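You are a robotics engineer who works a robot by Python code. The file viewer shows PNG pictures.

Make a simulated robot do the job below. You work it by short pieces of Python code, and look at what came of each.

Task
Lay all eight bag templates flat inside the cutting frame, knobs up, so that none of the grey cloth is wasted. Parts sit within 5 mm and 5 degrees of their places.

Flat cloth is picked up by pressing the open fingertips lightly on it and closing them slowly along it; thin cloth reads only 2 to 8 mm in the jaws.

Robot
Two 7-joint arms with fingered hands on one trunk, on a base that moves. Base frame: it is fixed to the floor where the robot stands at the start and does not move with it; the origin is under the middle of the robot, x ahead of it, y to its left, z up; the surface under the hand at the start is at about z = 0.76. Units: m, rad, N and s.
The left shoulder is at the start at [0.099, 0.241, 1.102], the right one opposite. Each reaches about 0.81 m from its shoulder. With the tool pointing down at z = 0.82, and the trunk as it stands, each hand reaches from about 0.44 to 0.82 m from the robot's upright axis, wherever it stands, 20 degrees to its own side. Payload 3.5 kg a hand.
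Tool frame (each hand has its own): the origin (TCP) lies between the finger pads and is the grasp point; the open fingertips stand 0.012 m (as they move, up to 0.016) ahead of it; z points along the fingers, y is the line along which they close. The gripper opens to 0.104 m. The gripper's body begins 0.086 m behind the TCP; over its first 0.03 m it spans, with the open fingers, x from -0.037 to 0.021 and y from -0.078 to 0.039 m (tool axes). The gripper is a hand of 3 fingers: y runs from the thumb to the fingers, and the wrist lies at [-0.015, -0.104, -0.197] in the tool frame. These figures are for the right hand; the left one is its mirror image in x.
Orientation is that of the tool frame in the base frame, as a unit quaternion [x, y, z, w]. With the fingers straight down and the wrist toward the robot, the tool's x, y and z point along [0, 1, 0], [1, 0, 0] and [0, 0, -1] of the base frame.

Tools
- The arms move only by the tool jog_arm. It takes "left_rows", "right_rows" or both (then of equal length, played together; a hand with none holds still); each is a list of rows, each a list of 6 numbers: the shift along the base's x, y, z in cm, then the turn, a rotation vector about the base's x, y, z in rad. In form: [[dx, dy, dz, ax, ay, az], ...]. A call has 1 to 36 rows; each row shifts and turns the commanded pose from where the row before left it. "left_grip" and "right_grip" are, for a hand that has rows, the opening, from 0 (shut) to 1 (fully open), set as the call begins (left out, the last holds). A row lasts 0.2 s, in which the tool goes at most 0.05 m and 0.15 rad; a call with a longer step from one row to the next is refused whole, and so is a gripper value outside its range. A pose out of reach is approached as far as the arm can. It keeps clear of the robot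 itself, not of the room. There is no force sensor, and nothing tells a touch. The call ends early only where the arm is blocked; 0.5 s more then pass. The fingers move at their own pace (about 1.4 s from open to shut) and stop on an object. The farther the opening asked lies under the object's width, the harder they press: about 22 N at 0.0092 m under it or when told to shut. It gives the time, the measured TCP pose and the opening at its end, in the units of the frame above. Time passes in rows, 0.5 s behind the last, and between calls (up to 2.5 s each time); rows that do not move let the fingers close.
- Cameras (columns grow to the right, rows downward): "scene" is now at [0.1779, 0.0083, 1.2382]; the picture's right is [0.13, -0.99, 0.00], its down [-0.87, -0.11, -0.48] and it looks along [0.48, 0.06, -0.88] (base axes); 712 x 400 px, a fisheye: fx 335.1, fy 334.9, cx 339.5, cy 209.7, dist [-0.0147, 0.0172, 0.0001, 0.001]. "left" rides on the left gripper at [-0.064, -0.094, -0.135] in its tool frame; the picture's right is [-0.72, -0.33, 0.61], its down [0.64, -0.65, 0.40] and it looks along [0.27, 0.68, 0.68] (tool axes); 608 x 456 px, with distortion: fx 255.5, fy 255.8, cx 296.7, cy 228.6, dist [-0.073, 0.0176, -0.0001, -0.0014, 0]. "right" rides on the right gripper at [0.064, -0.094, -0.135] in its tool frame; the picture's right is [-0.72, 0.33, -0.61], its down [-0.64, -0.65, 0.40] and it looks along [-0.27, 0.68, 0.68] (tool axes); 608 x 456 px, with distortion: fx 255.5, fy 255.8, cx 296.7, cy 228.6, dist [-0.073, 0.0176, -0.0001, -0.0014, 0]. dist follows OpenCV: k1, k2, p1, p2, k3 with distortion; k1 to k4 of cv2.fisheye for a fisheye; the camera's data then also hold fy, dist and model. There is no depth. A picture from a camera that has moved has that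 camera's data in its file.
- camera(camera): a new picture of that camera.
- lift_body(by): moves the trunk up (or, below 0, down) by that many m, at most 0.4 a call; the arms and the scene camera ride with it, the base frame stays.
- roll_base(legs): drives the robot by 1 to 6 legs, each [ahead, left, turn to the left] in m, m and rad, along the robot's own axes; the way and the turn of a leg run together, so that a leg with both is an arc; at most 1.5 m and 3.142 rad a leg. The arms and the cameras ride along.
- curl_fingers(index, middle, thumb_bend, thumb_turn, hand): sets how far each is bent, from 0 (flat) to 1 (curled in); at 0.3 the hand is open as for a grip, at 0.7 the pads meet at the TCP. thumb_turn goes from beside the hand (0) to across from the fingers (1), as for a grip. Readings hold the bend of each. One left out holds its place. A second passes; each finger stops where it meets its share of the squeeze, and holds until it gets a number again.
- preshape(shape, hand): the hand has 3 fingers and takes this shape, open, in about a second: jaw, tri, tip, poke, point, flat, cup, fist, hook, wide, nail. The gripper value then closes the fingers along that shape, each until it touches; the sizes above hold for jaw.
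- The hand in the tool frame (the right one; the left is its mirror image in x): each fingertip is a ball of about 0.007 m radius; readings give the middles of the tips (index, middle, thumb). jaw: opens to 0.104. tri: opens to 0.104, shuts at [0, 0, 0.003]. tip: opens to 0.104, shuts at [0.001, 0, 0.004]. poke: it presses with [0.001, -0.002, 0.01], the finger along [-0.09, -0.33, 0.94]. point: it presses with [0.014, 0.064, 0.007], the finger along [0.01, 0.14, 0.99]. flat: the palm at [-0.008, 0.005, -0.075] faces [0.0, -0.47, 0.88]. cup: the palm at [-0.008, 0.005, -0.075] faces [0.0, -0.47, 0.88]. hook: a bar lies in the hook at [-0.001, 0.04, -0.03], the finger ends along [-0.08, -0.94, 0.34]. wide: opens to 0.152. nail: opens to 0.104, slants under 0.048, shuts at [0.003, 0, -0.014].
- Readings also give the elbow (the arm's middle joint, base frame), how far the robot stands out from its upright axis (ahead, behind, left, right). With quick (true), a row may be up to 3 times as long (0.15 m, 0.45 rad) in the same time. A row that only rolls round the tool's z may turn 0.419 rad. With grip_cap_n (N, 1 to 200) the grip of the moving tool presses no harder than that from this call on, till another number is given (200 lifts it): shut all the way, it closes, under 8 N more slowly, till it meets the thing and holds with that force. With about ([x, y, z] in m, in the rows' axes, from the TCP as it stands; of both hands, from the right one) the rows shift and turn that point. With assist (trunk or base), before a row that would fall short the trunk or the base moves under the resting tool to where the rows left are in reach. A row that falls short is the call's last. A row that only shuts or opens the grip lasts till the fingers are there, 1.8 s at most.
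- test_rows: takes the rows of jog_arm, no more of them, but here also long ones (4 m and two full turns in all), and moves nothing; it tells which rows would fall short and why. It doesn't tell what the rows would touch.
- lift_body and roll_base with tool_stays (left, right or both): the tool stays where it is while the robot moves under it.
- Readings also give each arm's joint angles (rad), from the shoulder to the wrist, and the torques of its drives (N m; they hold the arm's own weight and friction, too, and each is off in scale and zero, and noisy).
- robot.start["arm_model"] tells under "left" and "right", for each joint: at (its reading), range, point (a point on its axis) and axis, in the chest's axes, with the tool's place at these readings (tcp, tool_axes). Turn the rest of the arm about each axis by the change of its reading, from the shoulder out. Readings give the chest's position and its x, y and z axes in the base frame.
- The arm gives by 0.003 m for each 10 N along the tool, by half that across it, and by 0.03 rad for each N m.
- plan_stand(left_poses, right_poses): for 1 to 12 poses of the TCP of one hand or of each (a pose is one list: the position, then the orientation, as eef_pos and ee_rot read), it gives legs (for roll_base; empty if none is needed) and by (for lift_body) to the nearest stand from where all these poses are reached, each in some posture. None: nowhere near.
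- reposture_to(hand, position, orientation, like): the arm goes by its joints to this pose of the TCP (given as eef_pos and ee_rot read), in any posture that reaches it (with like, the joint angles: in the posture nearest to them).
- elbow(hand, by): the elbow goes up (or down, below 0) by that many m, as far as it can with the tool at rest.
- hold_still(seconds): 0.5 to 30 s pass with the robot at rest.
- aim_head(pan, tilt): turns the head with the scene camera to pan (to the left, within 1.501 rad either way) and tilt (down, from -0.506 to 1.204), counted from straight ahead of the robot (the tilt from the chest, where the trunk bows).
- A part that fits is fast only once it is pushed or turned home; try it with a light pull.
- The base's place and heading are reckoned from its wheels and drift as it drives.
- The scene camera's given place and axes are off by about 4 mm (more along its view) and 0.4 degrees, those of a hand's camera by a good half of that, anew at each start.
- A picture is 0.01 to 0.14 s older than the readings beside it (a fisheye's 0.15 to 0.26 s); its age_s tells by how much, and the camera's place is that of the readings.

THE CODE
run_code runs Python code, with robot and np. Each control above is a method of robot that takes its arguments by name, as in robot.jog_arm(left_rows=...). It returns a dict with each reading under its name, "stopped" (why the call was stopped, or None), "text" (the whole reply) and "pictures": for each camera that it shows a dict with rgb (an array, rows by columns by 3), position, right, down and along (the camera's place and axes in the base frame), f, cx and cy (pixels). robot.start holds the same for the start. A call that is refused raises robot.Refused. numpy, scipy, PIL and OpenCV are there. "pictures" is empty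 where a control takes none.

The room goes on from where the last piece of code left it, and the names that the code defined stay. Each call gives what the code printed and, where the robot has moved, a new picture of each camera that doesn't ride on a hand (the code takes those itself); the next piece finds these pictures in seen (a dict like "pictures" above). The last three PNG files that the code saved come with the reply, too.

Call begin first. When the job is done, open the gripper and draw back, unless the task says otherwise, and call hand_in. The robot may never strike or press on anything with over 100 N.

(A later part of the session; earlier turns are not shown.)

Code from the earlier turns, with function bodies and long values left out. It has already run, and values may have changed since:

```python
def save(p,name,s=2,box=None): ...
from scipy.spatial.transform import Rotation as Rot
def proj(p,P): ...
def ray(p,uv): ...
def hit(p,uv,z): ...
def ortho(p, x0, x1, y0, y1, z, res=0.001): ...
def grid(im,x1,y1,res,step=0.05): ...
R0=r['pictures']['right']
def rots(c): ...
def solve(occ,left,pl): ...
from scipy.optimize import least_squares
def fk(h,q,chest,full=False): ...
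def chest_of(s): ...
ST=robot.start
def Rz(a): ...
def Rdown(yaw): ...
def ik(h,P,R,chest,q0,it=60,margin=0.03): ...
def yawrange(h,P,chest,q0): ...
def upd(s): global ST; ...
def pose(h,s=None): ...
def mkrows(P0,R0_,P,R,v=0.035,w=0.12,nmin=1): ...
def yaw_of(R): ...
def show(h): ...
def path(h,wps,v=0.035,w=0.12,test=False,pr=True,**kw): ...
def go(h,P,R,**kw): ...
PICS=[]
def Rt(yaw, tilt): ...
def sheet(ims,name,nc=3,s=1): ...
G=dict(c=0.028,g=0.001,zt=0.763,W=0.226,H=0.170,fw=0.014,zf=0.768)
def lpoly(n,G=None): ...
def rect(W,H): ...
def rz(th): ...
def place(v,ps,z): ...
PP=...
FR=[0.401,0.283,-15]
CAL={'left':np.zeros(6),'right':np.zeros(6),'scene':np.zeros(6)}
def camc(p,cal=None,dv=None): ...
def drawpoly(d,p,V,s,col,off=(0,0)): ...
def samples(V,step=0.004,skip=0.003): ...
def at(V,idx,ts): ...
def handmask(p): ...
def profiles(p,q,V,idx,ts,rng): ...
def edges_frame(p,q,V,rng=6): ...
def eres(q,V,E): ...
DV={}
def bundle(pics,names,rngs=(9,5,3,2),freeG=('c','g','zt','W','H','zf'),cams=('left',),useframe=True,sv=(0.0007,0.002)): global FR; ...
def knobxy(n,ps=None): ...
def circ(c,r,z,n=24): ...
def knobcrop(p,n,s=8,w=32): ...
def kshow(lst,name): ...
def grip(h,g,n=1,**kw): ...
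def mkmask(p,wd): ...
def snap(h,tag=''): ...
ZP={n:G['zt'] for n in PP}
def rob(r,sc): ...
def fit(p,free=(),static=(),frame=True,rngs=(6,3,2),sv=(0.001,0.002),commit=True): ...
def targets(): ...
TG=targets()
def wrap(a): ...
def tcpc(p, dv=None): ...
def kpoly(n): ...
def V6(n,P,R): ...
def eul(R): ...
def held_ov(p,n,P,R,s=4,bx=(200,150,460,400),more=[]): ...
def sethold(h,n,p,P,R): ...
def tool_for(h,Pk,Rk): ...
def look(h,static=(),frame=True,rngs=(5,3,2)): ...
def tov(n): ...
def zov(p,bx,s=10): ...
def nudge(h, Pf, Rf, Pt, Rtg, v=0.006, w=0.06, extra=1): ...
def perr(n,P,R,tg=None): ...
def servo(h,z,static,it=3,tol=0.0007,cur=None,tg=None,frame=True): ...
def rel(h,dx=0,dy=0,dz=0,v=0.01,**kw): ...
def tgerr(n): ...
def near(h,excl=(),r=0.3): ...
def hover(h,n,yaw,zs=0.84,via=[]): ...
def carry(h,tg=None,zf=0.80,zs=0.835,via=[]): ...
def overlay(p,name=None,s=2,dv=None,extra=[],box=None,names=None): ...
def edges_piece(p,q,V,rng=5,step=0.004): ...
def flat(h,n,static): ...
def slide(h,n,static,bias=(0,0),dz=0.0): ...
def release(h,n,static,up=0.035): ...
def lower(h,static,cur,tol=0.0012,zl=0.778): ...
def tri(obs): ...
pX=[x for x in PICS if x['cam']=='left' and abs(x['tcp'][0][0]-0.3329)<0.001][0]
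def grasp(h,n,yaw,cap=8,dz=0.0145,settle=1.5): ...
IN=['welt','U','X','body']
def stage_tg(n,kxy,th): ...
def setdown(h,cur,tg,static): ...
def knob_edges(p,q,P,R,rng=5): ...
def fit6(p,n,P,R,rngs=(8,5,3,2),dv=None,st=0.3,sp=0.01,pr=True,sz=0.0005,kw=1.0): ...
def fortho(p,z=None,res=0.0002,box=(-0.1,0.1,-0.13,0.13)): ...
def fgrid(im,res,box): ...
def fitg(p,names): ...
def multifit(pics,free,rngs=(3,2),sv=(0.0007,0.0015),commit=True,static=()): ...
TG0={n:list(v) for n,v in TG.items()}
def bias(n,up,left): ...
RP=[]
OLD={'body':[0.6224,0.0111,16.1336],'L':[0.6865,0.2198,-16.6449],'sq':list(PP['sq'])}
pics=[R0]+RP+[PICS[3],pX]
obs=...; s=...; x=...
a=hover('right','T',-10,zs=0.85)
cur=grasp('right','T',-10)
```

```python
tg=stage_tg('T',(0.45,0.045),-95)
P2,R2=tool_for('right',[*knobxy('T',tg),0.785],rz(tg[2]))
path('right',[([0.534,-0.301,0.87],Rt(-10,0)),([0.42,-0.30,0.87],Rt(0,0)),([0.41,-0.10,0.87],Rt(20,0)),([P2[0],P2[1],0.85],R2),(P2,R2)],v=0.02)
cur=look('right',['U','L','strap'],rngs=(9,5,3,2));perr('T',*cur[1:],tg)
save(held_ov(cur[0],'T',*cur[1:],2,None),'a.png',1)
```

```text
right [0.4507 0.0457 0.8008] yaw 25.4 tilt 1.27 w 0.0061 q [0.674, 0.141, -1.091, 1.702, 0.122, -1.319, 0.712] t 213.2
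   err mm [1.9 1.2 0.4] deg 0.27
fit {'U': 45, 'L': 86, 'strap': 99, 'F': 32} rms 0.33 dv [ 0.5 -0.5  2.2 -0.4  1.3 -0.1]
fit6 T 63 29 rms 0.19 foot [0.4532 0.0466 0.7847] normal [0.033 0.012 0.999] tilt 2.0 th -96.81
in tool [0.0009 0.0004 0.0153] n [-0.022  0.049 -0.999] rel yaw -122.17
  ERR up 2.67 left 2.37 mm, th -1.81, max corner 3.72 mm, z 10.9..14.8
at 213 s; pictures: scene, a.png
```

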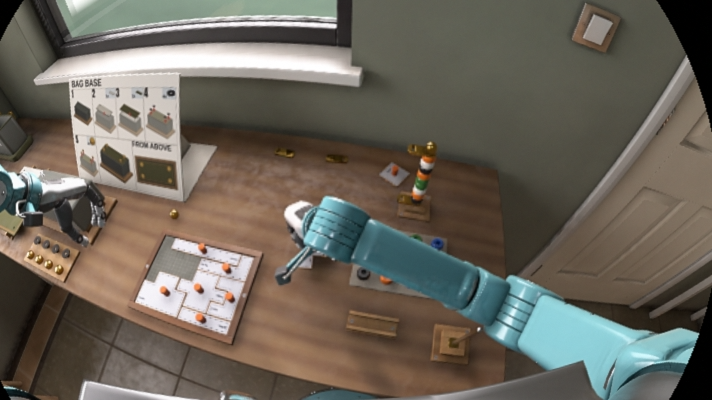

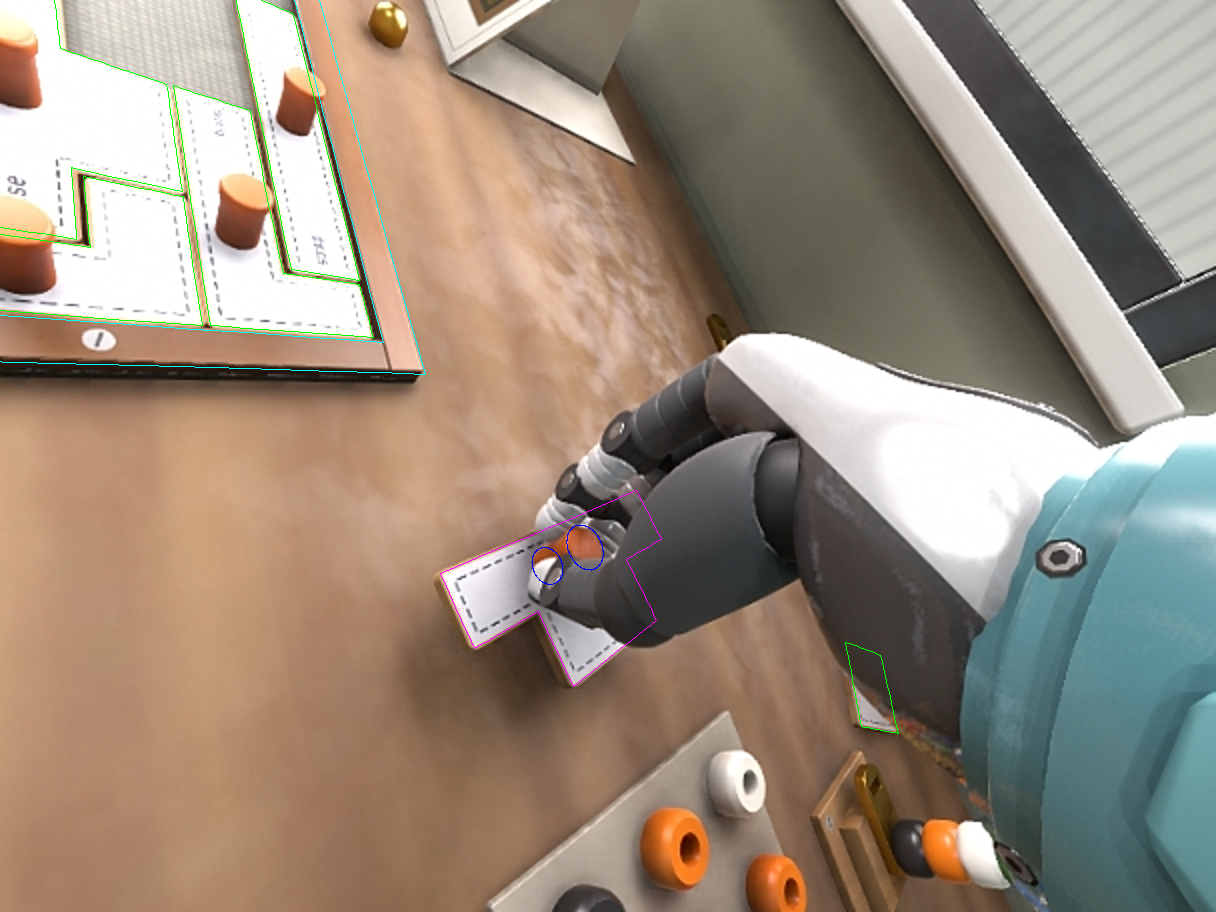

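```python
p=setdown('right',cur,tg,['U','L','strap'])
P,R=pose('right')
path('right',[([P[0]-0.01,P[1],0.90],R),([0.43,-0.10,0.99],Rt(15,10)),([0.42,-0.32,1.0],Rt(0,10))])
upd(robot.aim_head(pan=0.4,tilt=1.0))
print(PP['T'],knobxy('T'))
a=hover('left','T',25,zs=0.84,via=[([0.42,0.25,0.88],Rt(0,0))]);overlay(a,'a.png',2,DV[a['id']]);
```

```text
fit {'U': 47, 'L': 77, 'strap': 96, 'F': 28} rms 0.31 dv [ 0.7 -1.1  1.9  0.3  0.9  0.1]
fit6 T 63 29 rms 0.21 foot [0.4494 0.0458 0.7728] normal [ 0.005 -0.002  1.   ] tilt 0.3 th -94.82
in tool [-0.0002  0.0009  0.0154] n [-0.019  0.056 -0.998] rel yaw -122.11
  ERR up -0.82 left 0.57 mm, th 0.18, max corner 0.89 mm, z 1.1..1.6
grip 0.0147 [[0.0094, 0.0135, 0.0037], [-0.009, 0.0138, 0.004], [0.0001, -0.0156, 0.0032]] [0.64, 0.64, 0.64, 1.0] t 216.1
grip 0.0373 [[0.0083, 0.0271, 0.0031], [-0.009, 0.0271, 0.0042], [-0.0001, -0.0267, 0.0027]] [0.54, 0.55, 0.55, 1.0] t 217.1
fit {'T': 73, 'U': 48, 'L': 76, 'strap': 111, 'F': 37} rms 0.28 dv [ 0.6 -0.6  2.1  0.2  1.3  0. ]
   T [ 4.62500e-01  2.96000e-02 -9.43931e+01] change mm/deg [-0.27 -0.21  0.61]
right [ 0.4205 -0.3202  1.0025] yaw 0.3 tilt 9.90 w 0.0373 q [0.93, 1.276, -0.67, 2.251, 1.152, -1.504, 0.838] t 221.8
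   err mm [ 0.5 -0.2  2.5] deg 0.31
[np.float64(0.4624532318742932), np.float64(0.029624057139774763), np.float64(-94.39305324666255)] [0.44956674 0.0446553 ]
grip 0.0376 [[-0.008, 0.0268, 0.0042], [0.009, 0.0265, 0.0043], [-0.0002, -0.0281, 0.003]] [0.55, 0.55, 0.56, 1.0] t 223.6
left [0.4495 0.0434 0.8126] yaw 24.7 tilt 0.11 w 0.0381 q [0.826, 0.215, -1.269, 1.773, 0.079, -1.841, 1.616] t 227.3
   err mm [-0.1 -1.3  1. ] deg 0.36
fit {'T': 80, 'strap': 38, 'welt': 19, 'L': 61, 'sq': 36, 'U': 49, 'X': 58, 'F': 9} rms 0.23 dv [ 0.1 -0.6  1.5  0.5 -0.9  1.2]
   T [ 4.6200e-01  2.9300e-02 -9.4605e+01] change mm/deg [-0.49 -0.28 -0.21]
at 227 s; pictures: scene, a.png
```

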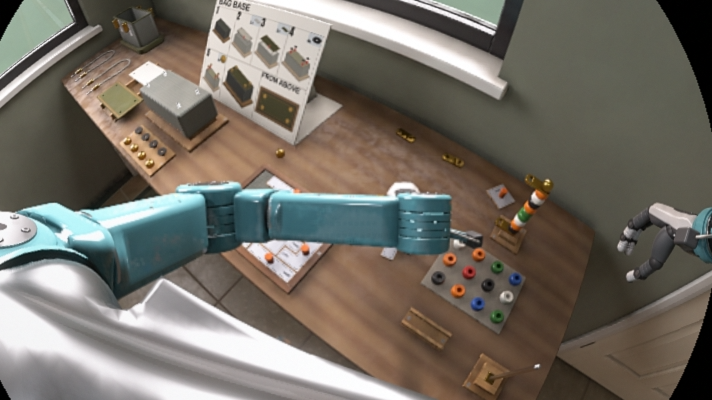

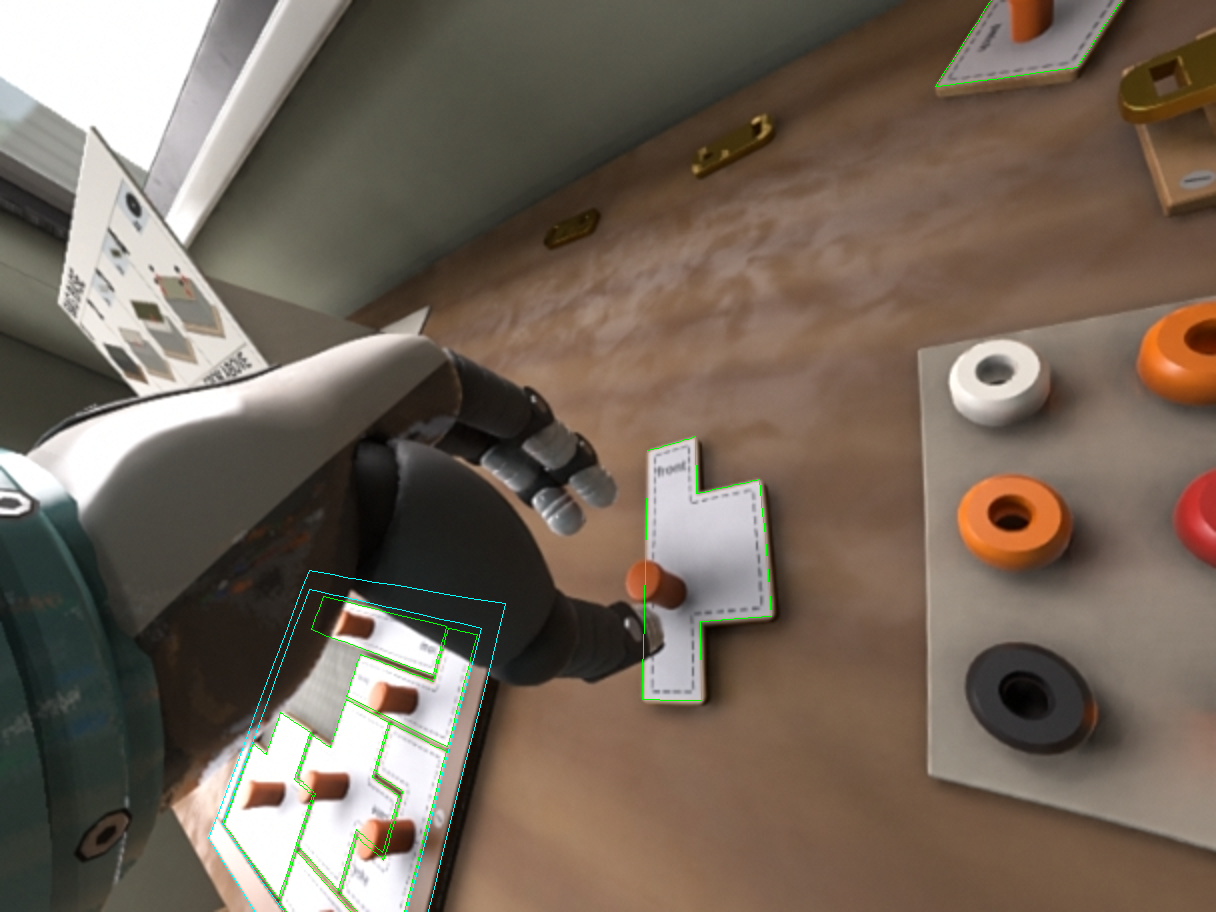

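```python
cur=grasp('left','T',25)
bias('T',-0.0002,-0.0001)
if cur[1] is not None:
    if carry('left',zf=0.80,zs=0.84):
        S_=list(IN)
        cur=look('left',S_,rngs=(9,5,3,2));perr('T',*cur[1:])
        cur=servo('left',0.782,S_,it=3,tol=0.0012,cur=cur)
        save(held_ov(cur[0],'T',*cur[1:],4,(200,150,460,420)),'a.png',1)
```

```text
fit {'T': 61, 'strap': 18, 'welt': 13, 'L': 49, 'sq': 8, 'U': 45, 'X': 31, 'F': 8} rms 0.30 dv [ 0.2 -1.6  0.6  0.7 -0.6  1.6]
   T [ 4.62300e-01  2.95000e-02 -9.44482e+01] change mm/deg [0.32 0.21 0.16]
pre-grasp offset mm [-0.4  1.  -2.5]
fit {'T': 59, 'strap': 17, 'welt': 12, 'L': 50, 'U': 47, 'X': 31, 'F': 6} rms 0.28 dv [ 0.4 -1.6  0.9  1.3 -0.1  0.7]
   T [ 4.62500e-01  2.93000e-02 -9.44245e+01] change mm/deg [ 0.53 -0.01  0.18]
pre-grasp offset mm [ 0.4  0.7 -1.1]
grip 0.0073 [[-0.009, 0.01, 0.0039], [0.0087, 0.0099, 0.0043], [-0.0003, -0.0134, 0.0034]] [0.68, 0.68, 0.66, 1.0] t 230.8
fit {'strap': 30, 'welt': 19, 'L': 64, 'sq': 24, 'U': 51, 'X': 56, 'F': 7} rms 0.24 dv [ 0.4 -0.9  1.2  0.7 -0.3  1.5]
fit6 T 101 20 rms 0.23 foot [0.4506 0.0471 0.7865] normal [ 0.019 -0.012  1.   ] tilt 1.3 th -94.81
in tool [0.0012 0.0022 0.0139] n [-0.014  0.015 -1.   ] rel yaw -119.90
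left [0.4476 0.0449 0.801 ] yaw 25.2 tilt 0.26 w 0.0043 q [0.812, 0.218, -1.281, 1.754, 0.068, -1.819, 1.634] t 233.4
[[-0.0087, 0.0089, 0.0042], [0.0089, 0.0106, 0.0043], [-0.0001, -0.011, 0.003]] Z0 0.01563395961471059
left [0.4297 0.3711 0.8139] yaw 15.5 tilt 1.53 w 0.0036 q [0.562, 1.309, -1.016, 2.08, 0.372, -0.965, 1.393] t 238.0
   err mm [-0.3 -2.6  0. ] deg 0.66
fit {'welt': 13, 'X': 66, 'body': 87, 'L': 47, 'strap': 96, 'F': 39} rms 0.32 dv [-0.2 -0.6  1.6 -1.7 -1.9 -1.3]
fit6 T 97 18 rms 0.22 foot [0.4334 0.3738 0.7984] normal [-0.002  0.018  1.   ] tilt 1.0 th -101.89
in tool [0.0014 0.0028 0.0148] n [-0.006  0.014 -1.   ] rel yaw -117.56
  ERR up 1.64 left -1.15 mm, th 2.68, max corner 3.55 mm, z 26.6..28.0
fit {'welt': 11, 'X': 63, 'body': 79, 'L': 47, 'strap': 100, 'F': 38} rms 0.34 dv [-0.8 -0.5  0.5 -0.2 -1.  -1. ]
fit6 T 95 19 rms 0.30 foot [0.4319 0.3765 0.7824] normal [0.01  0.005 1.   ] tilt 0.6 th -104.71
in tool [0.0015 0.0023 0.0153] n [-0.     0.027 -1.   ] rel yaw -117.37
  ERR up -0.48 left 1.06 mm, th -0.15, max corner 1.16 mm, z 10.3..11.4
at 239 s; pictures: scene, a.png
```

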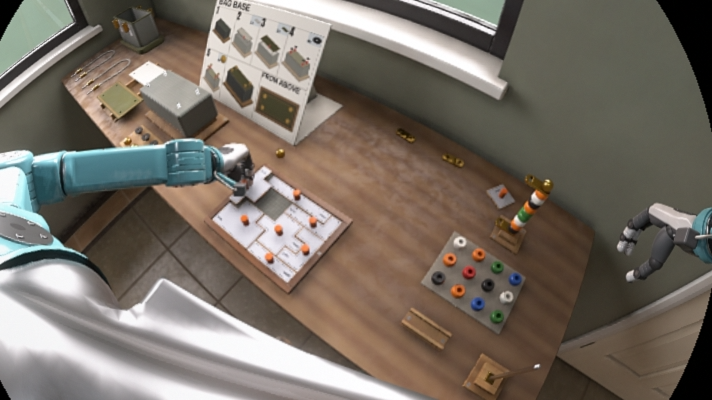

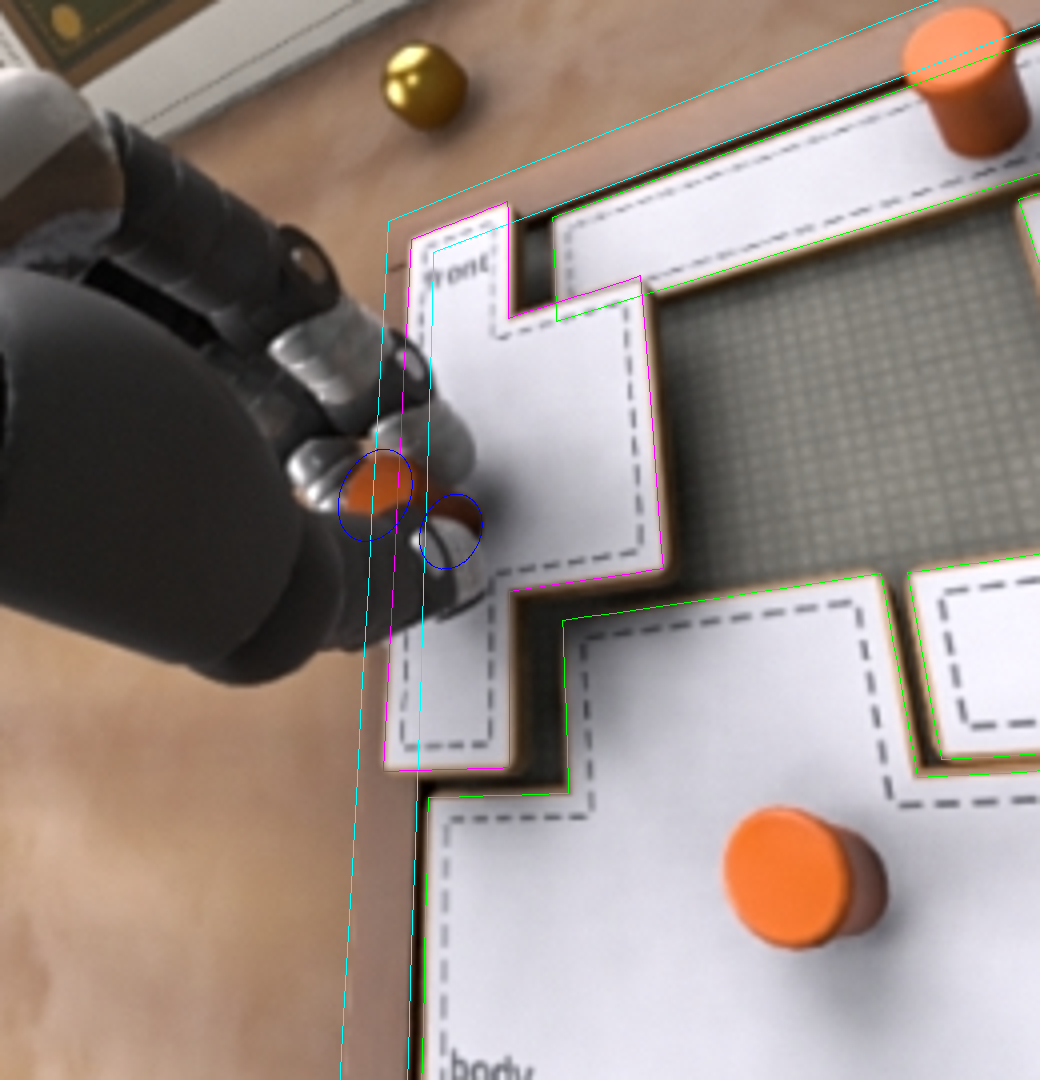

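```python
bias('T',-0.0006,-0.0001)
cur,ok=lower('left',S_,cur,tol=0.001,zl=0.778)
overlay(cur[0],'a.png',4,DV[cur[0]['id']],box=(200,150,460,420),names=[]);
```

```text
fit {'welt': 11, 'X': 61, 'body': 77, 'L': 47, 'strap': 100, 'F': 43} rms 0.34 dv [ 0.3 -0.1 -0.1 -1.6 -0.2 -2.4]
fit6 T 97 19 rms 0.29 foot [0.4315 0.3764 0.7793] normal [0.006 0.001 1.   ] tilt 0.4 th -106.35
in tool [0.0011 0.0041 0.0152] n [-0.001  0.029 -1.   ] rel yaw -119.41
  ERR up -0.48 left 0.81 mm, th -1.78, max corner 2.08 mm, z 7.5..8.2
fit {'welt': 10, 'X': 60, 'body': 75, 'L': 46, 'strap': 98, 'F': 38} rms 0.35 dv [ 0.7  0.5  0.5 -2.  -0.8 -1.7]
fit6 T 97 19 rms 0.27 foot [0.4318 0.3744 0.7774] normal [-0.007 -0.008  1.   ] tilt 0.6 th -105.05
in tool [0.0023 0.0036 0.0148] n [-0.005  0.021 -1.   ] rel yaw -119.75
  ERR up 0.28 left -0.97 mm, th -0.48, max corner 1.55 mm, z 5.5..6.4
fit {'welt': 10, 'X': 57, 'body': 80, 'L': 45, 'strap': 97, 'F': 40} rms 0.34 dv [-0.7 -1.2  0.8 -2.1 -1.7 -2.4]
fit6 T 96 20 rms 0.28 foot [0.4323 0.3752 0.7789] normal [0.001 0.001 1.   ] tilt 0.1 th -104.50
in tool [-0.0006  0.0019  0.015 ] n [-0.     0.027 -1.   ] rel yaw -119.65
  ERR up 0.58 left -0.11 mm, th 0.07, max corner 0.63 mm, z 7.4..7.5
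  ERR up 0.58 left -0.11 mm, th 0.07, max corner 0.63 mm, z 7.4..7.5
fit {'welt': 10, 'X': 55, 'body': 83, 'L': 44, 'strap': 103, 'F': 34} rms 0.34 dv [ 0.2 -0.2  1.  -2.1 -1.4 -1.2]
fit6 T 101 19 rms 0.23 foot [0.4312 0.3767 0.7709] normal [-0.004  0.001  1.   ] tilt 0.3 th -104.48
in tool [0.001  0.0029 0.015 ] n [ 0.004  0.02  -1.   ] rel yaw -119.74
  ERR up -0.83 left 1.05 mm, th 0.09, max corner 1.16 mm, z -0.7..-0.2
left [0.4279 0.3744 0.7865] yaw 15.1 tilt 1.40 w 0.0036 q [0.557, 1.269, -1.08, 2.023, 0.274, -0.937, 1.431] t 241.9
fit {'T': 71, 'welt': 10, 'X': 56, 'body': 83, 'L': 44, 'strap': 103, 'F': 34} rms 0.32 dv [ 0.2 -0.2  1.  -1.9 -1.4 -1.3]
   T [  0.4412   0.3594 255.6443] change mm/deg [-0.58  1.06  0.21]
  ERR up -0.88 left 0.83 mm, th 0.21, max corner 1.08 mm, z 0.0..0.0
at 242 s; pictures: scene, a.png
```

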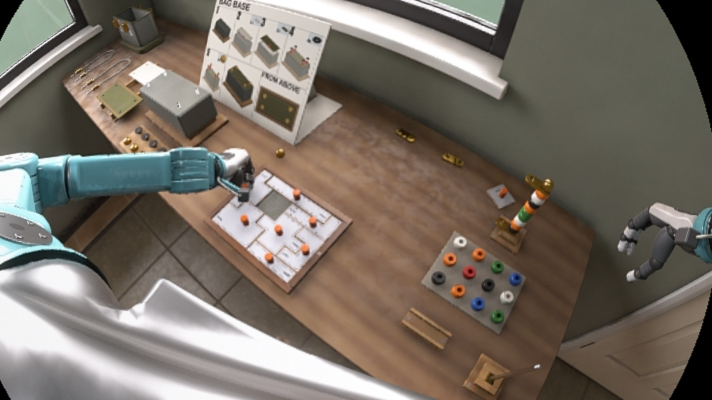

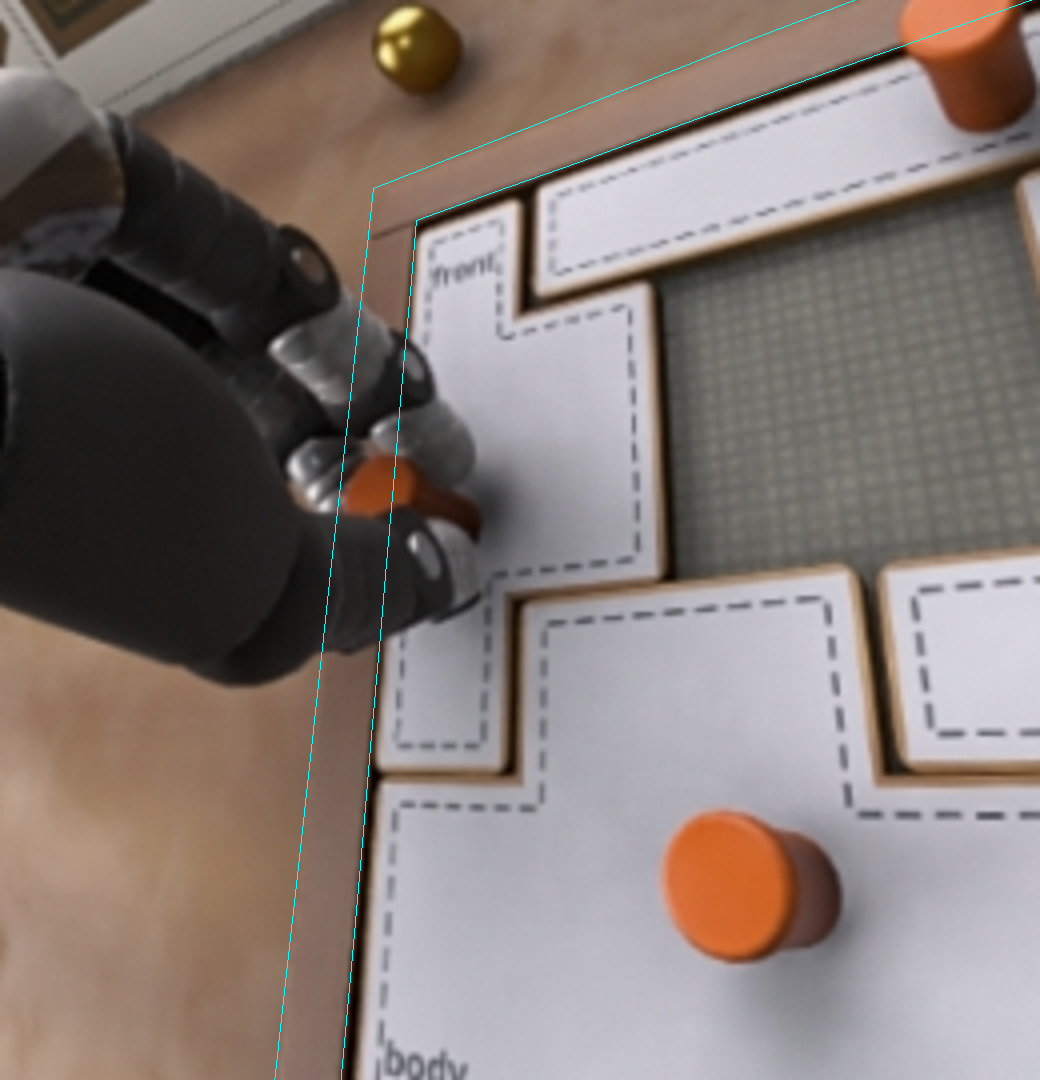

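```python
a=release('left','T',S_);IN.append('T');TG['T']=list(TG0['T'])
go('left',[0.42,0.39,0.90],Rt(-20,20));b=snap('left');multifit([a,b],IN)
c=chest_of(ST);print(c[0],ST['right_joint angles'])
def segd(P,A,B):
    t=np.clip((P-A)@(B-A)/((B-A)@(B-A)),0,1);return np.linalg.norm(P-A-t*(B-A))
TOW=[np.array([0.559,-0.1876,z]) for z in np.arange(0.77,0.946,0.015)]+[np.array([0.567,-0.155,0.931]),np.array([0.565,-0.17,0.931])]
SILL=[np.array([0.742+0.26*(y+0.073),y,z]) for y in np.arange(-0.075,0.3,0.015) for z in (0.95,0.976)]
def clear(h,P,R,q,c):
    _,_,pts,_=fk(h,q,c,True);sx=1 if h=='right' else -1;T_=lambda v:np.array(P)+R@(np.array(v)*[sx,1,1])
    parts={'fore':(pts[3],pts[5],0.045),'wrist':(pts[5],pts[6],0.05),'flange':(pts[6],T_([-0.012,-0.06,-0.14]),0.04),'palm':(T_([-0.008,-0.045,-0.10]),T_([-0.008,0.015,-0.085]),0.033),'fing':(T_([0,0.035,-0.06]),T_([0,0.027,0]),0.02),'thumb':(T_([0,-0.035,-0.07]),T_([0,-0.027,0]),0.02),'cam':(T_([0.064,-0.094,-0.135]),T_([0.03,-0.09,-0.17]),0.025)}
    o={}
    for nm,ob,r0 in(('tower',TOW,0.013),('sill',SILL,0)):
        d={k:min(segd(x,A,B) for x in ob)-r-r0 for k,(A,B,r) in parts.items()};k=min(d,key=d.get);o[nm]=(k,round(d[k],3))
    return o,np.round(pts[5],3),np.round(pts[3],3)
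k=knobxy('sq')
for dz,ch in (('now',c),('start',chest_of(robot.start))):
    for y in (-50,-60,-70,-80,-90):
        for z in (0.781,0.82):
            q,e=ik('right',np.array([*k,z]),Rt(y,0),ch,ST['right_joint angles'],it=150);print(dz,y,z,'e %.4f'%e,clear('right',[*k,z],Rt(y,0),q,ch))
```

```text
grip 0.014 [[-0.0084, 0.0148, 0.005], [0.0096, 0.0146, 0.004], [-0.0003, -0.0155, 0.0028]] [0.63, 0.64, 0.65, 1.0] t 243.1
grip 0.0279 [[-0.0084, 0.0218, 0.0037], [0.0092, 0.0233, 0.0036], [-0.0002, -0.0235, 0.0032]] [0.58, 0.58, 0.59, 1.0] t 244.1
fit {'T': 86, 'welt': 14, 'X': 68, 'body': 94, 'L': 47, 'strap': 106, 'F': 55} rms 0.32 dv [ 0.7 -0.1  2.  -1.6 -0.6 -0.2]
   T [  0.441    0.3593 255.7404] change mm/deg [-0.17 -0.17  0.1 ]
  ERR up -1.02 left 0.59 mm, th 0.31, max corner 1.09 mm, z 0.0..0.0
left [0.4204 0.3896 0.9018] yaw -20.2 tilt 20.11 w 0.0281 q [0.93, 1.337, -0.958, 1.904, 1.323, -1.203, 0.183] t 247.1
   err mm [ 0.4 -0.4  1.8] deg 0.43
rms 0.26
welt  ERR up -0.83 left -1.24 mm, th 0.18, max corner 1.28 mm, z 0.0..0.0
U  ERR up -1.11 left -1.31 mm, th 0.10, max corner 1.38 mm, z 0.0..0.0
X  ERR up -1.24 left -1.63 mm, th -0.19, max corner 1.77 mm, z 0.0..0.0
body  ERR up -0.59 left -0.83 mm, th 0.41, max corner 1.12 mm, z 0.0..0.0
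L  ERR up -1.66 left -1.28 mm, th 0.01, max corner 1.66 mm, z 0.0..0.0
strap  ERR up -0.72 left -1.48 mm, th -0.26, max corner 1.54 mm, z 0.0..0.0
T  ERR up -1.51 left 0.03 mm, th 0.21, max corner 1.56 mm, z 0.0..0.0
[ 4.630e-02 -6.000e-04  1.204e+00] [0.935, 1.276, -0.668, 2.255, 1.155, -1.51, 0.838]
now -50 0.781 e 0.0003 ({'tower': ('wrist', np.float64(-0.009)), 'sill': ('cam', np.float64(0.083))}, array([ 0.576, -0.086,  0.978]), array([ 0.331, -0.191,  1.064]))
now -50 0.82 e 0.0004 ({'tower': ('wrist', np.float64(0.005)), 'sill': ('cam', np.float64(0.078))}, array([ 0.576, -0.086,  1.017]), array([ 0.335, -0.22 ,  1.063]))
now -60 0.781 e 0.0111 ({'tower': ('wrist', np.float64(-0.008)), 'sill': ('cam', np.float64(0.065))}, array([ 0.574, -0.078,  0.982]), array([ 0.332, -0.19 ,  1.065]))
now -60 0.82 e 0.0001 ({'tower': ('wrist', np.float64(0.016)), 'sill': ('cam', np.float64(0.059))}, array([ 0.59 , -0.073,  1.017]), array([ 0.34 , -0.177,  1.089]))
now -70 0.781 e 0.0281 ({'tower': ('wrist', np.float64(-0.007)), 'sill': ('cam', np.float64(0.047))}, array([ 0.575, -0.072,  0.986]), array([ 0.331, -0.184,  1.066]))
now -70 0.82 e 0.0154 ({'tower': ('wrist', np.float64(0.016)), 'sill': ('cam', np.float64(0.039))}, array([ 0.587, -0.068,  1.021]), array([ 0.339, -0.182,  1.084]))
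now -80 0.781 e 0.0445 ({'tower': ('wrist', np.float64(-0.006)), 'sill': ('cam', np.float64(0.031))}, array([ 0.576, -0.07 ,  0.99 ]), array([ 0.331, -0.182,  1.067]))
now -80 0.82 e 0.0322 ({'tower': ('wrist', np.float64(0.016)), 'sill': ('cam', np.float64(0.02))}, array([ 0.587, -0.066,  1.024]), array([ 0.339, -0.18 ,  1.085]))
now -90 0.781 e 0.0611 ({'tower': ('wrist', np.float64(-0.007)), 'sill': ('cam', np.float64(0.017))}, array([ 0.578, -0.07 ,  0.995]), array([ 0.332, -0.181,  1.069]))
now -90 0.82 e 0.0494 ({'tower': ('wrist', np.float64(0.017)), 'sill': ('cam', np.float64(0.001))}, array([ 0.589, -0.067,  1.028]), array([ 0.342, -0.183,  1.09 ]))
start -50 0.781 e 0.0001 ({'tower': ('wrist', np.float64(-0.009)), 'sill': ('cam', np.float64(0.083))}, array([ 0.576, -0.086,  0.978]), array([ 0.365, -0.267,  0.959]))
start -50 0.82 e 0.0000 ({'tower': ('wrist', np.float64(0.005)), 'sill': ('cam', np.float64(0.078))}, array([ 0.576, -0.086,  1.017]), array([ 0.372, -0.273,  0.976]))
start -60 0.781 e 0.0004 ({'tower': ('wrist', np.float64(0.003)), 'sill': ('cam', np.float64(0.065))}, array([ 0.589, -0.073,  0.978]), array([ 0.37 , -0.246,  0.967]))
start -60 0.82 e 0.0002 ({'tower': ('wrist', np.float64(0.016)), 'sill': ('cam', np.float64(0.059))}, array([ 0.59 , -0.073,  1.017]), array([ 0.378, -0.253,  0.985]))
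start -70 0.781 e 0.0001 ({'tower': ('fore', np.float64(0.014)), 'sill': ('cam', np.float64(0.047))}, array([ 0.605, -0.063,  0.978]), array([ 0.378, -0.226,  0.985]))
start -70 0.82 e 0.0000 ({'tower': ('wrist', np.float64(0.026)), 'sill': ('cam', np.float64(0.039))}, array([ 0.605, -0.063,  1.017]), array([ 0.389, -0.24 ,  1.014]))
start -80 0.781 e 0.0001 ({'tower': ('fore', np.float64(0.023)), 'sill': ('cam', np.float64(0.031))}, array([ 0.622, -0.056,  0.978]), array([ 0.385, -0.201,  1.012]))
start -80 0.82 e 0.0000 ({'tower': ('palm', np.float64(0.035)), 'sill': ('cam', np.float64(0.02))}, array([ 0.622, -0.056,  1.017]), array([ 0.393, -0.216,  1.036]))
start -90 0.781 e 0.0030 ({'tower': ('wrist', np.float64(0.036)), 'sill': ('cam', np.float64(0.017))}, array([ 0.637, -0.053,  0.979]), array([ 0.377, -0.137,  1.04 ]))
start -90 0.82 e 0.0003 ({'tower': ('palm', np.float64(0.037)), 'sill': ('cam', np.float64(0.001))}, array([ 0.64 , -0.051,  1.017]), array([ 0.39 , -0.173,  1.053]))
at 247 s; pictures: scene
```

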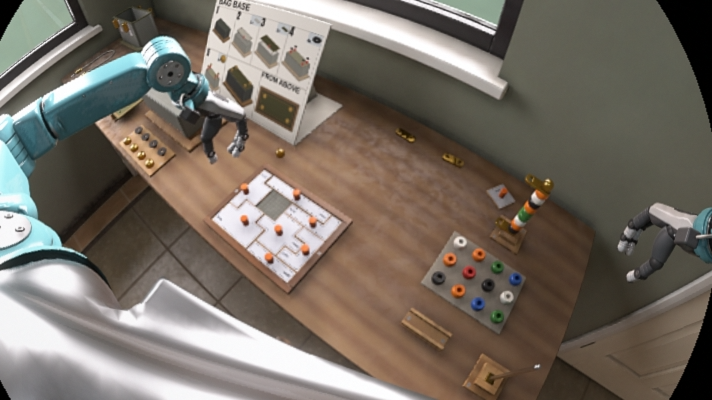

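```python
q0=[1.05,0.2,-1.05,1.0,0.8,-0.9,0.0]
for off in ((0,-0.2),(0.0,-0.3),(-0.03,-0.25)):
  ch=(c[0]+[off[0],off[1],0],c[1])
  for y,t in ((-65,0),(-75,0),(-85,0),(-70,-10),(-80,-10),(-90,-10)):
        o=[]
        for z in (0.781,0.81):
            q,e=ik('left',np.array([*k,z]),Rt(y,t),ch,q0,it=150);r_=clear('left',[*k,z],Rt(y,t),q,ch)[0];o.append('e %.4f %s %.3f %s %.3f'%(e,*r_['tower'],*r_['sill']))
        print(off,y,t,o)
print(robot.plan_stand(left_poses=[[*map(float,k),0.781,*map(float,Rot.from_matrix(Rt(-78,0)).as_quat())],[0.428,0.304,0.785,*map(float,Rot.from_matrix(Rt(-45,0)).as_quat())]]))
upd(robot.aim_head(pan=-1.2,tilt=0.9));x1=snap('scene');save(x1,'a.png',2)
```

```text
(0, -0.2) -65 0 ['e 0.0357 wrist 0.014 flange 0.067', 'e 0.0240 cam 0.022 flange 0.063']
(0, -0.2) -75 0 ['e 0.0587 wrist 0.014 flange 0.057', 'e 0.0453 wrist 0.026 flange 0.052']
(0, -0.2) -85 0 ['e 0.0740 wrist 0.013 flange 0.047', 'e 0.0616 wrist 0.025 flange 0.042']
(0, -0.2) -70 -10 ['e 0.0434 wrist 0.032 flange 0.072', 'e 0.0283 wrist 0.041 flange 0.064']
(0, -0.2) -80 -10 ['e 0.0649 wrist 0.031 flange 0.058', 'e 0.0516 wrist 0.040 flange 0.050']
(0, -0.2) -90 -10 ['e 0.0843 wrist 0.030 flange 0.045', 'e 0.0722 wrist 0.039 flange 0.035']
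(0.0, -0.3) -65 0 ['e 0.0294 wrist 0.018 flange 0.067', 'e 0.0119 cam 0.022 flange 0.063']
(0.0, -0.3) -75 0 ['e 0.0469 wrist 0.015 flange 0.057', 'e 0.0352 wrist 0.030 flange 0.052']
(0.0, -0.3) -85 0 ['e 0.0630 wrist 0.013 flange 0.047', 'e 0.0518 wrist 0.028 flange 0.042']
(0.0, -0.3) -70 -10 ['e 0.0322 wrist 0.029 flange 0.072', 'e 0.0200 wrist 0.040 flange 0.064']
(0.0, -0.3) -80 -10 ['e 0.0554 wrist 0.026 flange 0.058', 'e 0.0428 wrist 0.037 flange 0.050']
(0.0, -0.3) -90 -10 ['e 0.0750 wrist 0.024 flange 0.045', 'e 0.0634 wrist 0.036 flange 0.035']
(-0.03, -0.25) -65 0 ['e 0.0617 wrist 0.001 flange 0.067', 'e 0.0459 wrist 0.013 flange 0.063']
(-0.03, -0.25) -75 0 ['e 0.0832 wrist 0.001 flange 0.057', 'e 0.0703 wrist 0.012 flange 0.052']
(-0.03, -0.25) -85 0 ['e 0.0969 wrist 0.002 flange 0.047', 'e 0.0850 wrist 0.014 flange 0.042']
(-0.03, -0.25) -70 -10 ['e 0.0718 wrist 0.018 flange 0.072', 'e 0.0574 wrist 0.025 flange 0.064']
(-0.03, -0.25) -80 -10 ['e 0.0907 wrist 0.019 flange 0.058', 'e 0.0777 wrist 0.026 flange 0.050']
(-0.03, -0.25) -90 -10 ['e 0.1085 wrist 0.020 flange 0.045', 'e 0.0966 wrist 0.029 flange 0.035']
{'stopped': None, 'text': 'legs: [[0.075, 0.0, 0.0], [0.0, 0.0, -0.524]]\nby: -0.1', 'legs': [[0.075, 0.0, 0.0], [0.0, 0.0, -0.524]], 'by': -0.1, 'pictures': {}}
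at 249 s; pictures: scene, a.png
```

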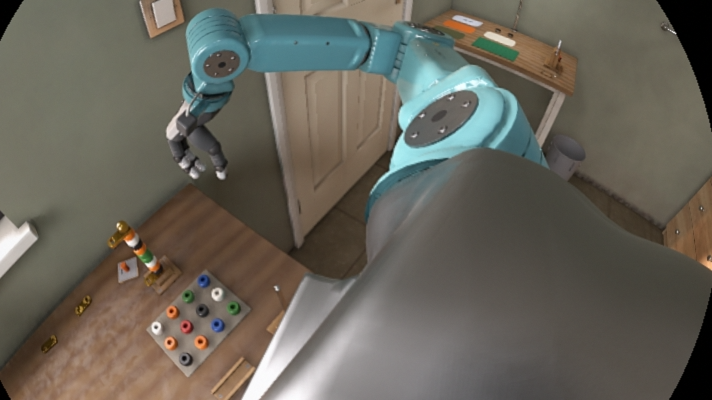

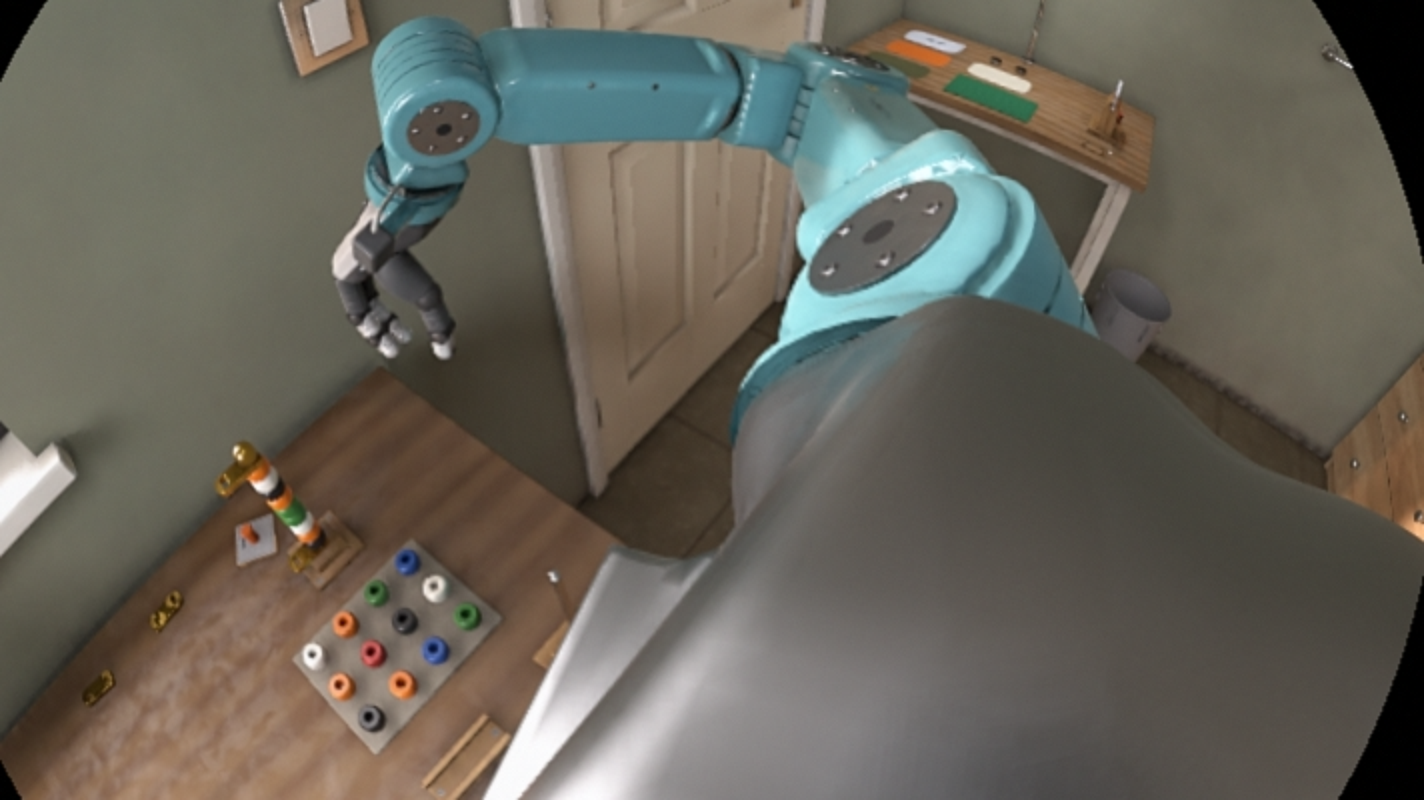

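```python
for turn in (-35,-45):
  Rb=rz(turn);ch=(Rb@c[0],Rb@c[1])
  for y,t in ((-70,0),(-78,0),(-85,0),(-80,-8),(-88,-8)):
        o=[]
        for z in (0.781,0.815):
            q,e=ik('left',np.array([*k,z]),Rt(y,t),ch,q0,it=150);r_=clear('left',[*k,z],Rt(y,t),q,ch)[0];o.append('e %.4f %s %.3f %s %.3f'%(e,*r_['tower'],*r_['sill']))
        print(turn,y,t,o,np.round(q,2))
  print(yawrange('left',[0.428,0.304,0.785],ch,ST['left_joint angles']))
```

```text
-35 -70 0 ['e 0.0003 cam 0.029 wrist 0.048', 'e 0.0003 cam 0.031 wrist 0.047'] [ 1.01  0.59 -0.9   1.1   1.18 -0.89 -0.36]
-35 -78 0 ['e 0.0000 cam 0.042 wrist 0.038', 'e 0.0004 cam 0.042 wrist 0.037'] [ 1.04  0.57 -0.91  1.01  1.33 -0.93 -0.61]
-35 -85 0 ['e 0.0001 cam 0.052 wrist 0.028', 'e 0.0000 palm 0.053 wrist 0.028'] [ 1.08  0.54 -0.92  0.9   1.44 -0.98 -0.82]
-35 -80 -8 ['e 0.0001 palm 0.063 wrist 0.042', 'e 0.0000 palm 0.053 wrist 0.039'] [ 0.98  0.62 -0.88  1.04  1.49 -0.81 -0.77]
-35 -88 -8 ['e 0.0000 palm 0.062 wrist 0.030', 'e 0.0002 palm 0.054 wrist 0.026'] [ 1.02  0.57 -0.86  0.9   1.61 -0.93 -1.03]
[-200, 70]
-45 -70 0 ['e 0.0001 cam 0.029 wrist 0.048', 'e 0.0002 cam 0.031 wrist 0.047'] [ 0.84  0.9  -0.85  1.34  1.22 -0.82 -0.21]
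-45 -78 0 ['e 0.0001 cam 0.042 wrist 0.038', 'e 0.0001 cam 0.042 wrist 0.037'] [ 0.87  0.88 -0.85  1.26  1.38 -0.85 -0.47]
-45 -85 0 ['e 0.0002 cam 0.052 wrist 0.028', 'e 0.0002 palm 0.053 wrist 0.028'] [ 0.9   0.86 -0.86  1.19  1.49 -0.9  -0.68]
-45 -80 -8 ['e 0.0000 palm 0.063 wrist 0.042', 'e 0.0000 palm 0.053 wrist 0.039'] [ 0.8   0.93 -0.84  1.28  1.57 -0.7  -0.66]
-45 -88 -8 ['e 0.0000 palm 0.062 wrist 0.030', 'e 0.0000 palm 0.054 wrist 0.026'] [ 0.84  0.89 -0.82  1.17  1.71 -0.81 -0.92]
[-200, -10]
at 249 s; pictures: none, as the robot has not moved
```

```python
go('left',[0.37,0.40,0.99],Rt(-10,15))
upd(robot.aim_head(pan=0.6,tilt=1.0))
s=upd(robot.roll_base(legs=[[0,0,-0.611]]));print(s['text'])
a=snap('left');overlay(a,'a.png',2);
```

```text
left [0.3724 0.3987 0.9882] yaw -10.2 tilt 14.52 w 0.0281 q [0.96, 1.67, -0.866, 2.194, 1.452, -1.143, 0.407] t 250.2
   err mm [ 2.4 -1.3 -1.8] deg 0.53
time: 254.3
left_eef_pos: [0.5361, 0.1063, 0.9879]
left_ee_rot: [0.919, 0.372, -0.048, -0.119]
left_grip_width: 0.0281
left_shape: tri
left_bend: [0.58, 0.58, 0.59, 1.0]
left_fingertips: [[-0.0084, 0.0218, 0.0037], [0.0092, 0.0233, 0.0036], [-0.0002, -0.0235, 0.0032]]
left_joint angles: [0.962, 1.669, -0.864, 2.19, 1.456, -1.148, 0.403]
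left_joint torques: [4.7, 11.15, 6.3, 1.4, -0.04, 0.42, 0.1]
left_elbow: [0.3754, 0.3992, 1.2205]
right_eef_pos: [0.1556, -0.5055, 1.002]
right_ee_rot: [0.886, 0.455, -0.039, -0.077]
right_grip_width: 0.0373
right_shape: tri
right_bend: [0.54, 0.55, 0.55, 1.0]
right_fingertips: [[0.0083, 0.0271, 0.0031], [-0.009, 0.0271, 0.0042], [-0.0001, -0.0267, 0.0027]]
right_joint angles: [0.934, 1.278, -0.667, 2.255, 1.155, -1.506, 0.84]
right_joint torques: [5.99, 3.66, 7.24, 0.64, -0.25, 0.19, -0.02]
right_elbow: [-0.1796, -0.5195, 1.1462]
trunk travel left (down, up): [-0.299, 0.455]
robot x, y, heading: [-0.0028, -0.0016, -0.623]
stands out: [0.488, 0.24, 0.608, 0.597]
chest position: [0.0366, -0.0286, 1.2051]
chest axes: [[0.8051, -0.5792, -0.1279], [0.584, 0.8117, 0.0003], [0.1037, -0.075, 0.9918]]
head pan, tilt: [0.602, 0.998]
at 254 s; pictures: scene, a.png
```

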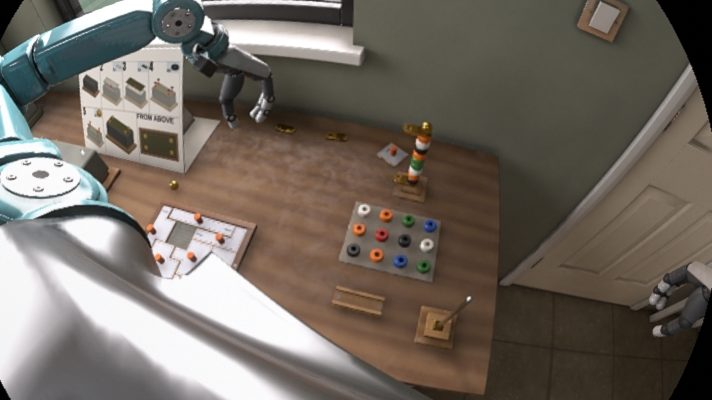

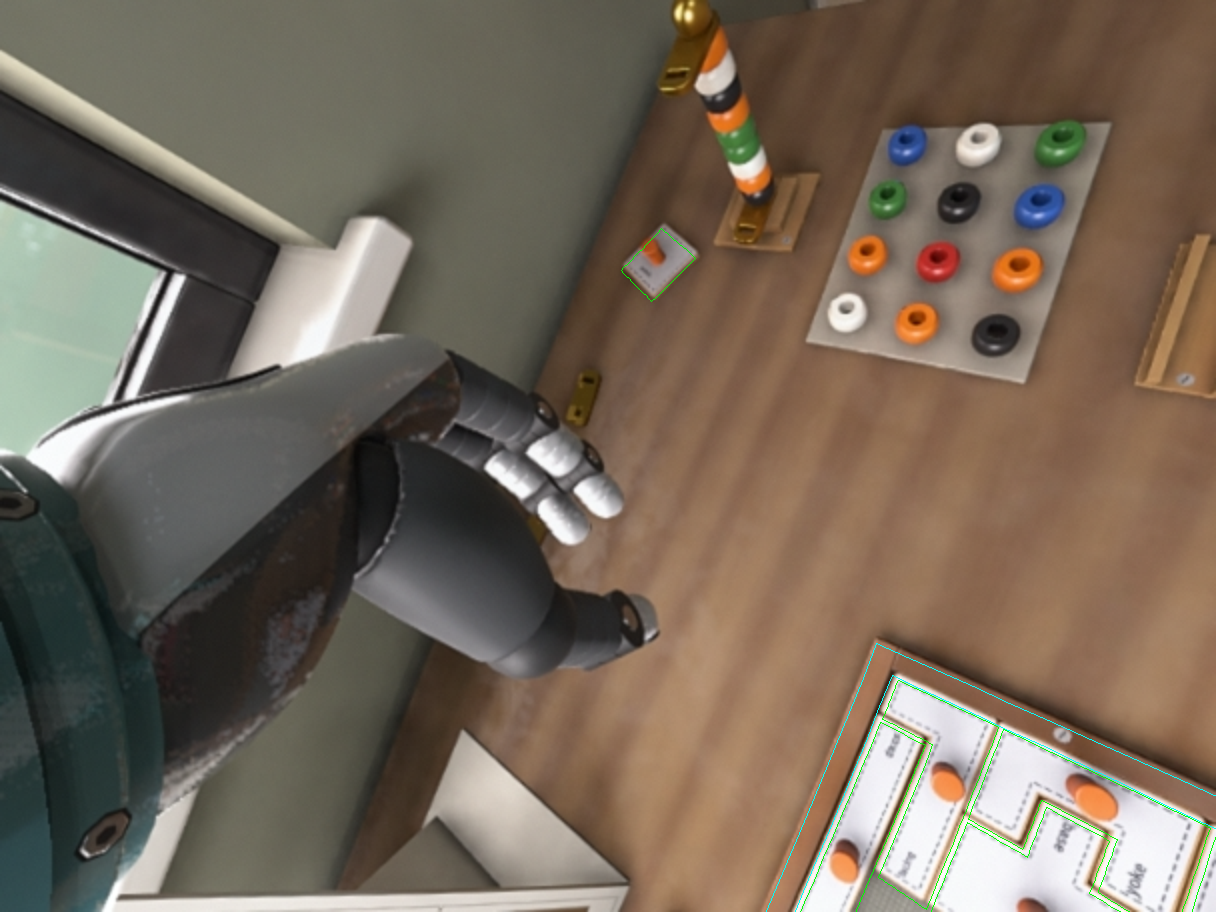

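```python
def shiftps(ps,d): return [*((rz(d[2])@[ps[0],ps[1],0])[:2]+d[:2]),ps[2]+d[2]]
def reloc(pics,names,rngs=(6,4,2.5,2),d=np.zeros(3)):
    global FR,TOW,SILL
    x=np.r_[d,np.zeros(6*len(pics))]
    Vof=lambda n,d: place(rect(G['W'],G['H']),shiftps(FR,d),G['zf']) if n=='F' else place(lpoly(n),shiftps(PP[n],d),ZP[n])
    for rng in rngs:
        obs=[]
        for k,p in enumerate(pics):
            q=camc(p,dv=x[3+6*k:9+6*k])
            for n in names+['F']:
                E=(edges_frame if n=='F' else edges_piece)(p,q,Vof(n,x[:3]),rng)
                if len(E)>4:obs.append((k,n,E))
        def f(x):
            qs=[camc(p,dv=x[3+6*k:9+6*k]) for k,p in enumerate(pics)]
            return np.r_[np.concatenate([rob(eres(qs[k],Vof(n,x[:3]),E),0.5 if rng<4 else 1.5) for k,n,E in obs]),(x[3:].reshape(-1,6)/np.repeat([0.0006,0.0012],3)).ravel()]
        s=least_squares(f,x,x_scale='jac');x=s.x
    d=x[:3];print('drift',np.round(d*[1e3,1e3,1],2),'rms %.2f'%np.sqrt(np.mean(s.fun**2)),len(s.fun),np.round(x[3:]*1e3,1))
    for k,p in enumerate(pics):DV[p['id']]=x[3+6*k:9+6*k]
    for D in (PP,TG,TG0):
        for n in D:D[n]=shiftps(D[n],d)
    FR=shiftps(FR,d);mv=lambda P:rz(d[2])@P+[d[0],d[1],0];TOW=[mv(P) for P in TOW];SILL=[mv(P) for P in SILL]
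grip('left',0.36)
go('left',[0.56,0.12,0.88],Rt(-70,10));b=snap('left')
reloc([a,b],list(PP))
overlay(a,'a.png',2,DV[a['id']]);overlay(b,'b.png',2,DV[b['id']]);
k=knobxy('sq');print(k)
print(path('left',[([0.61,0.02,0.82],Rt(-76,0)),([k[0],-0.06,0.815],Rt(-76,0)),([*k,0.812],Rt(-76,0)),([*k,0.779],Rt(-76,0))],test=True))
```

```text
grip 0.0341 [[-0.0089, 0.0251, 0.004], [0.009, 0.026, 0.0042], [0.0009, -0.0259, 0.0028]] [0.56, 0.56, 0.57, 1.0] t 255.0
left [0.5605 0.1209 0.8815] yaw -69.9 tilt 9.68 w 0.0342 q [0.791, 1.604, -1.061, 1.941, 1.599, -0.731, -0.318] t 256.3
   err mm [0.5 0.9 1.5] deg 0.34
drift [ 0.37  0.15 -0.46] rms 0.26 463 [ 0.2  0.7  0.3 -0.4 -0.3  0.4 -0.  -0.5  0.4  0.2 -0.1 -0.3]
[ 0.65426749 -0.1607886 ]
every row is in reach
left fingertips at the last pose, as now bent (base frame): [[0.651, -0.188, 0.774], [0.669, -0.185, 0.774], [0.647, -0.136, 0.775]]
at 256 s; pictures: scene, a.png, b.png
```

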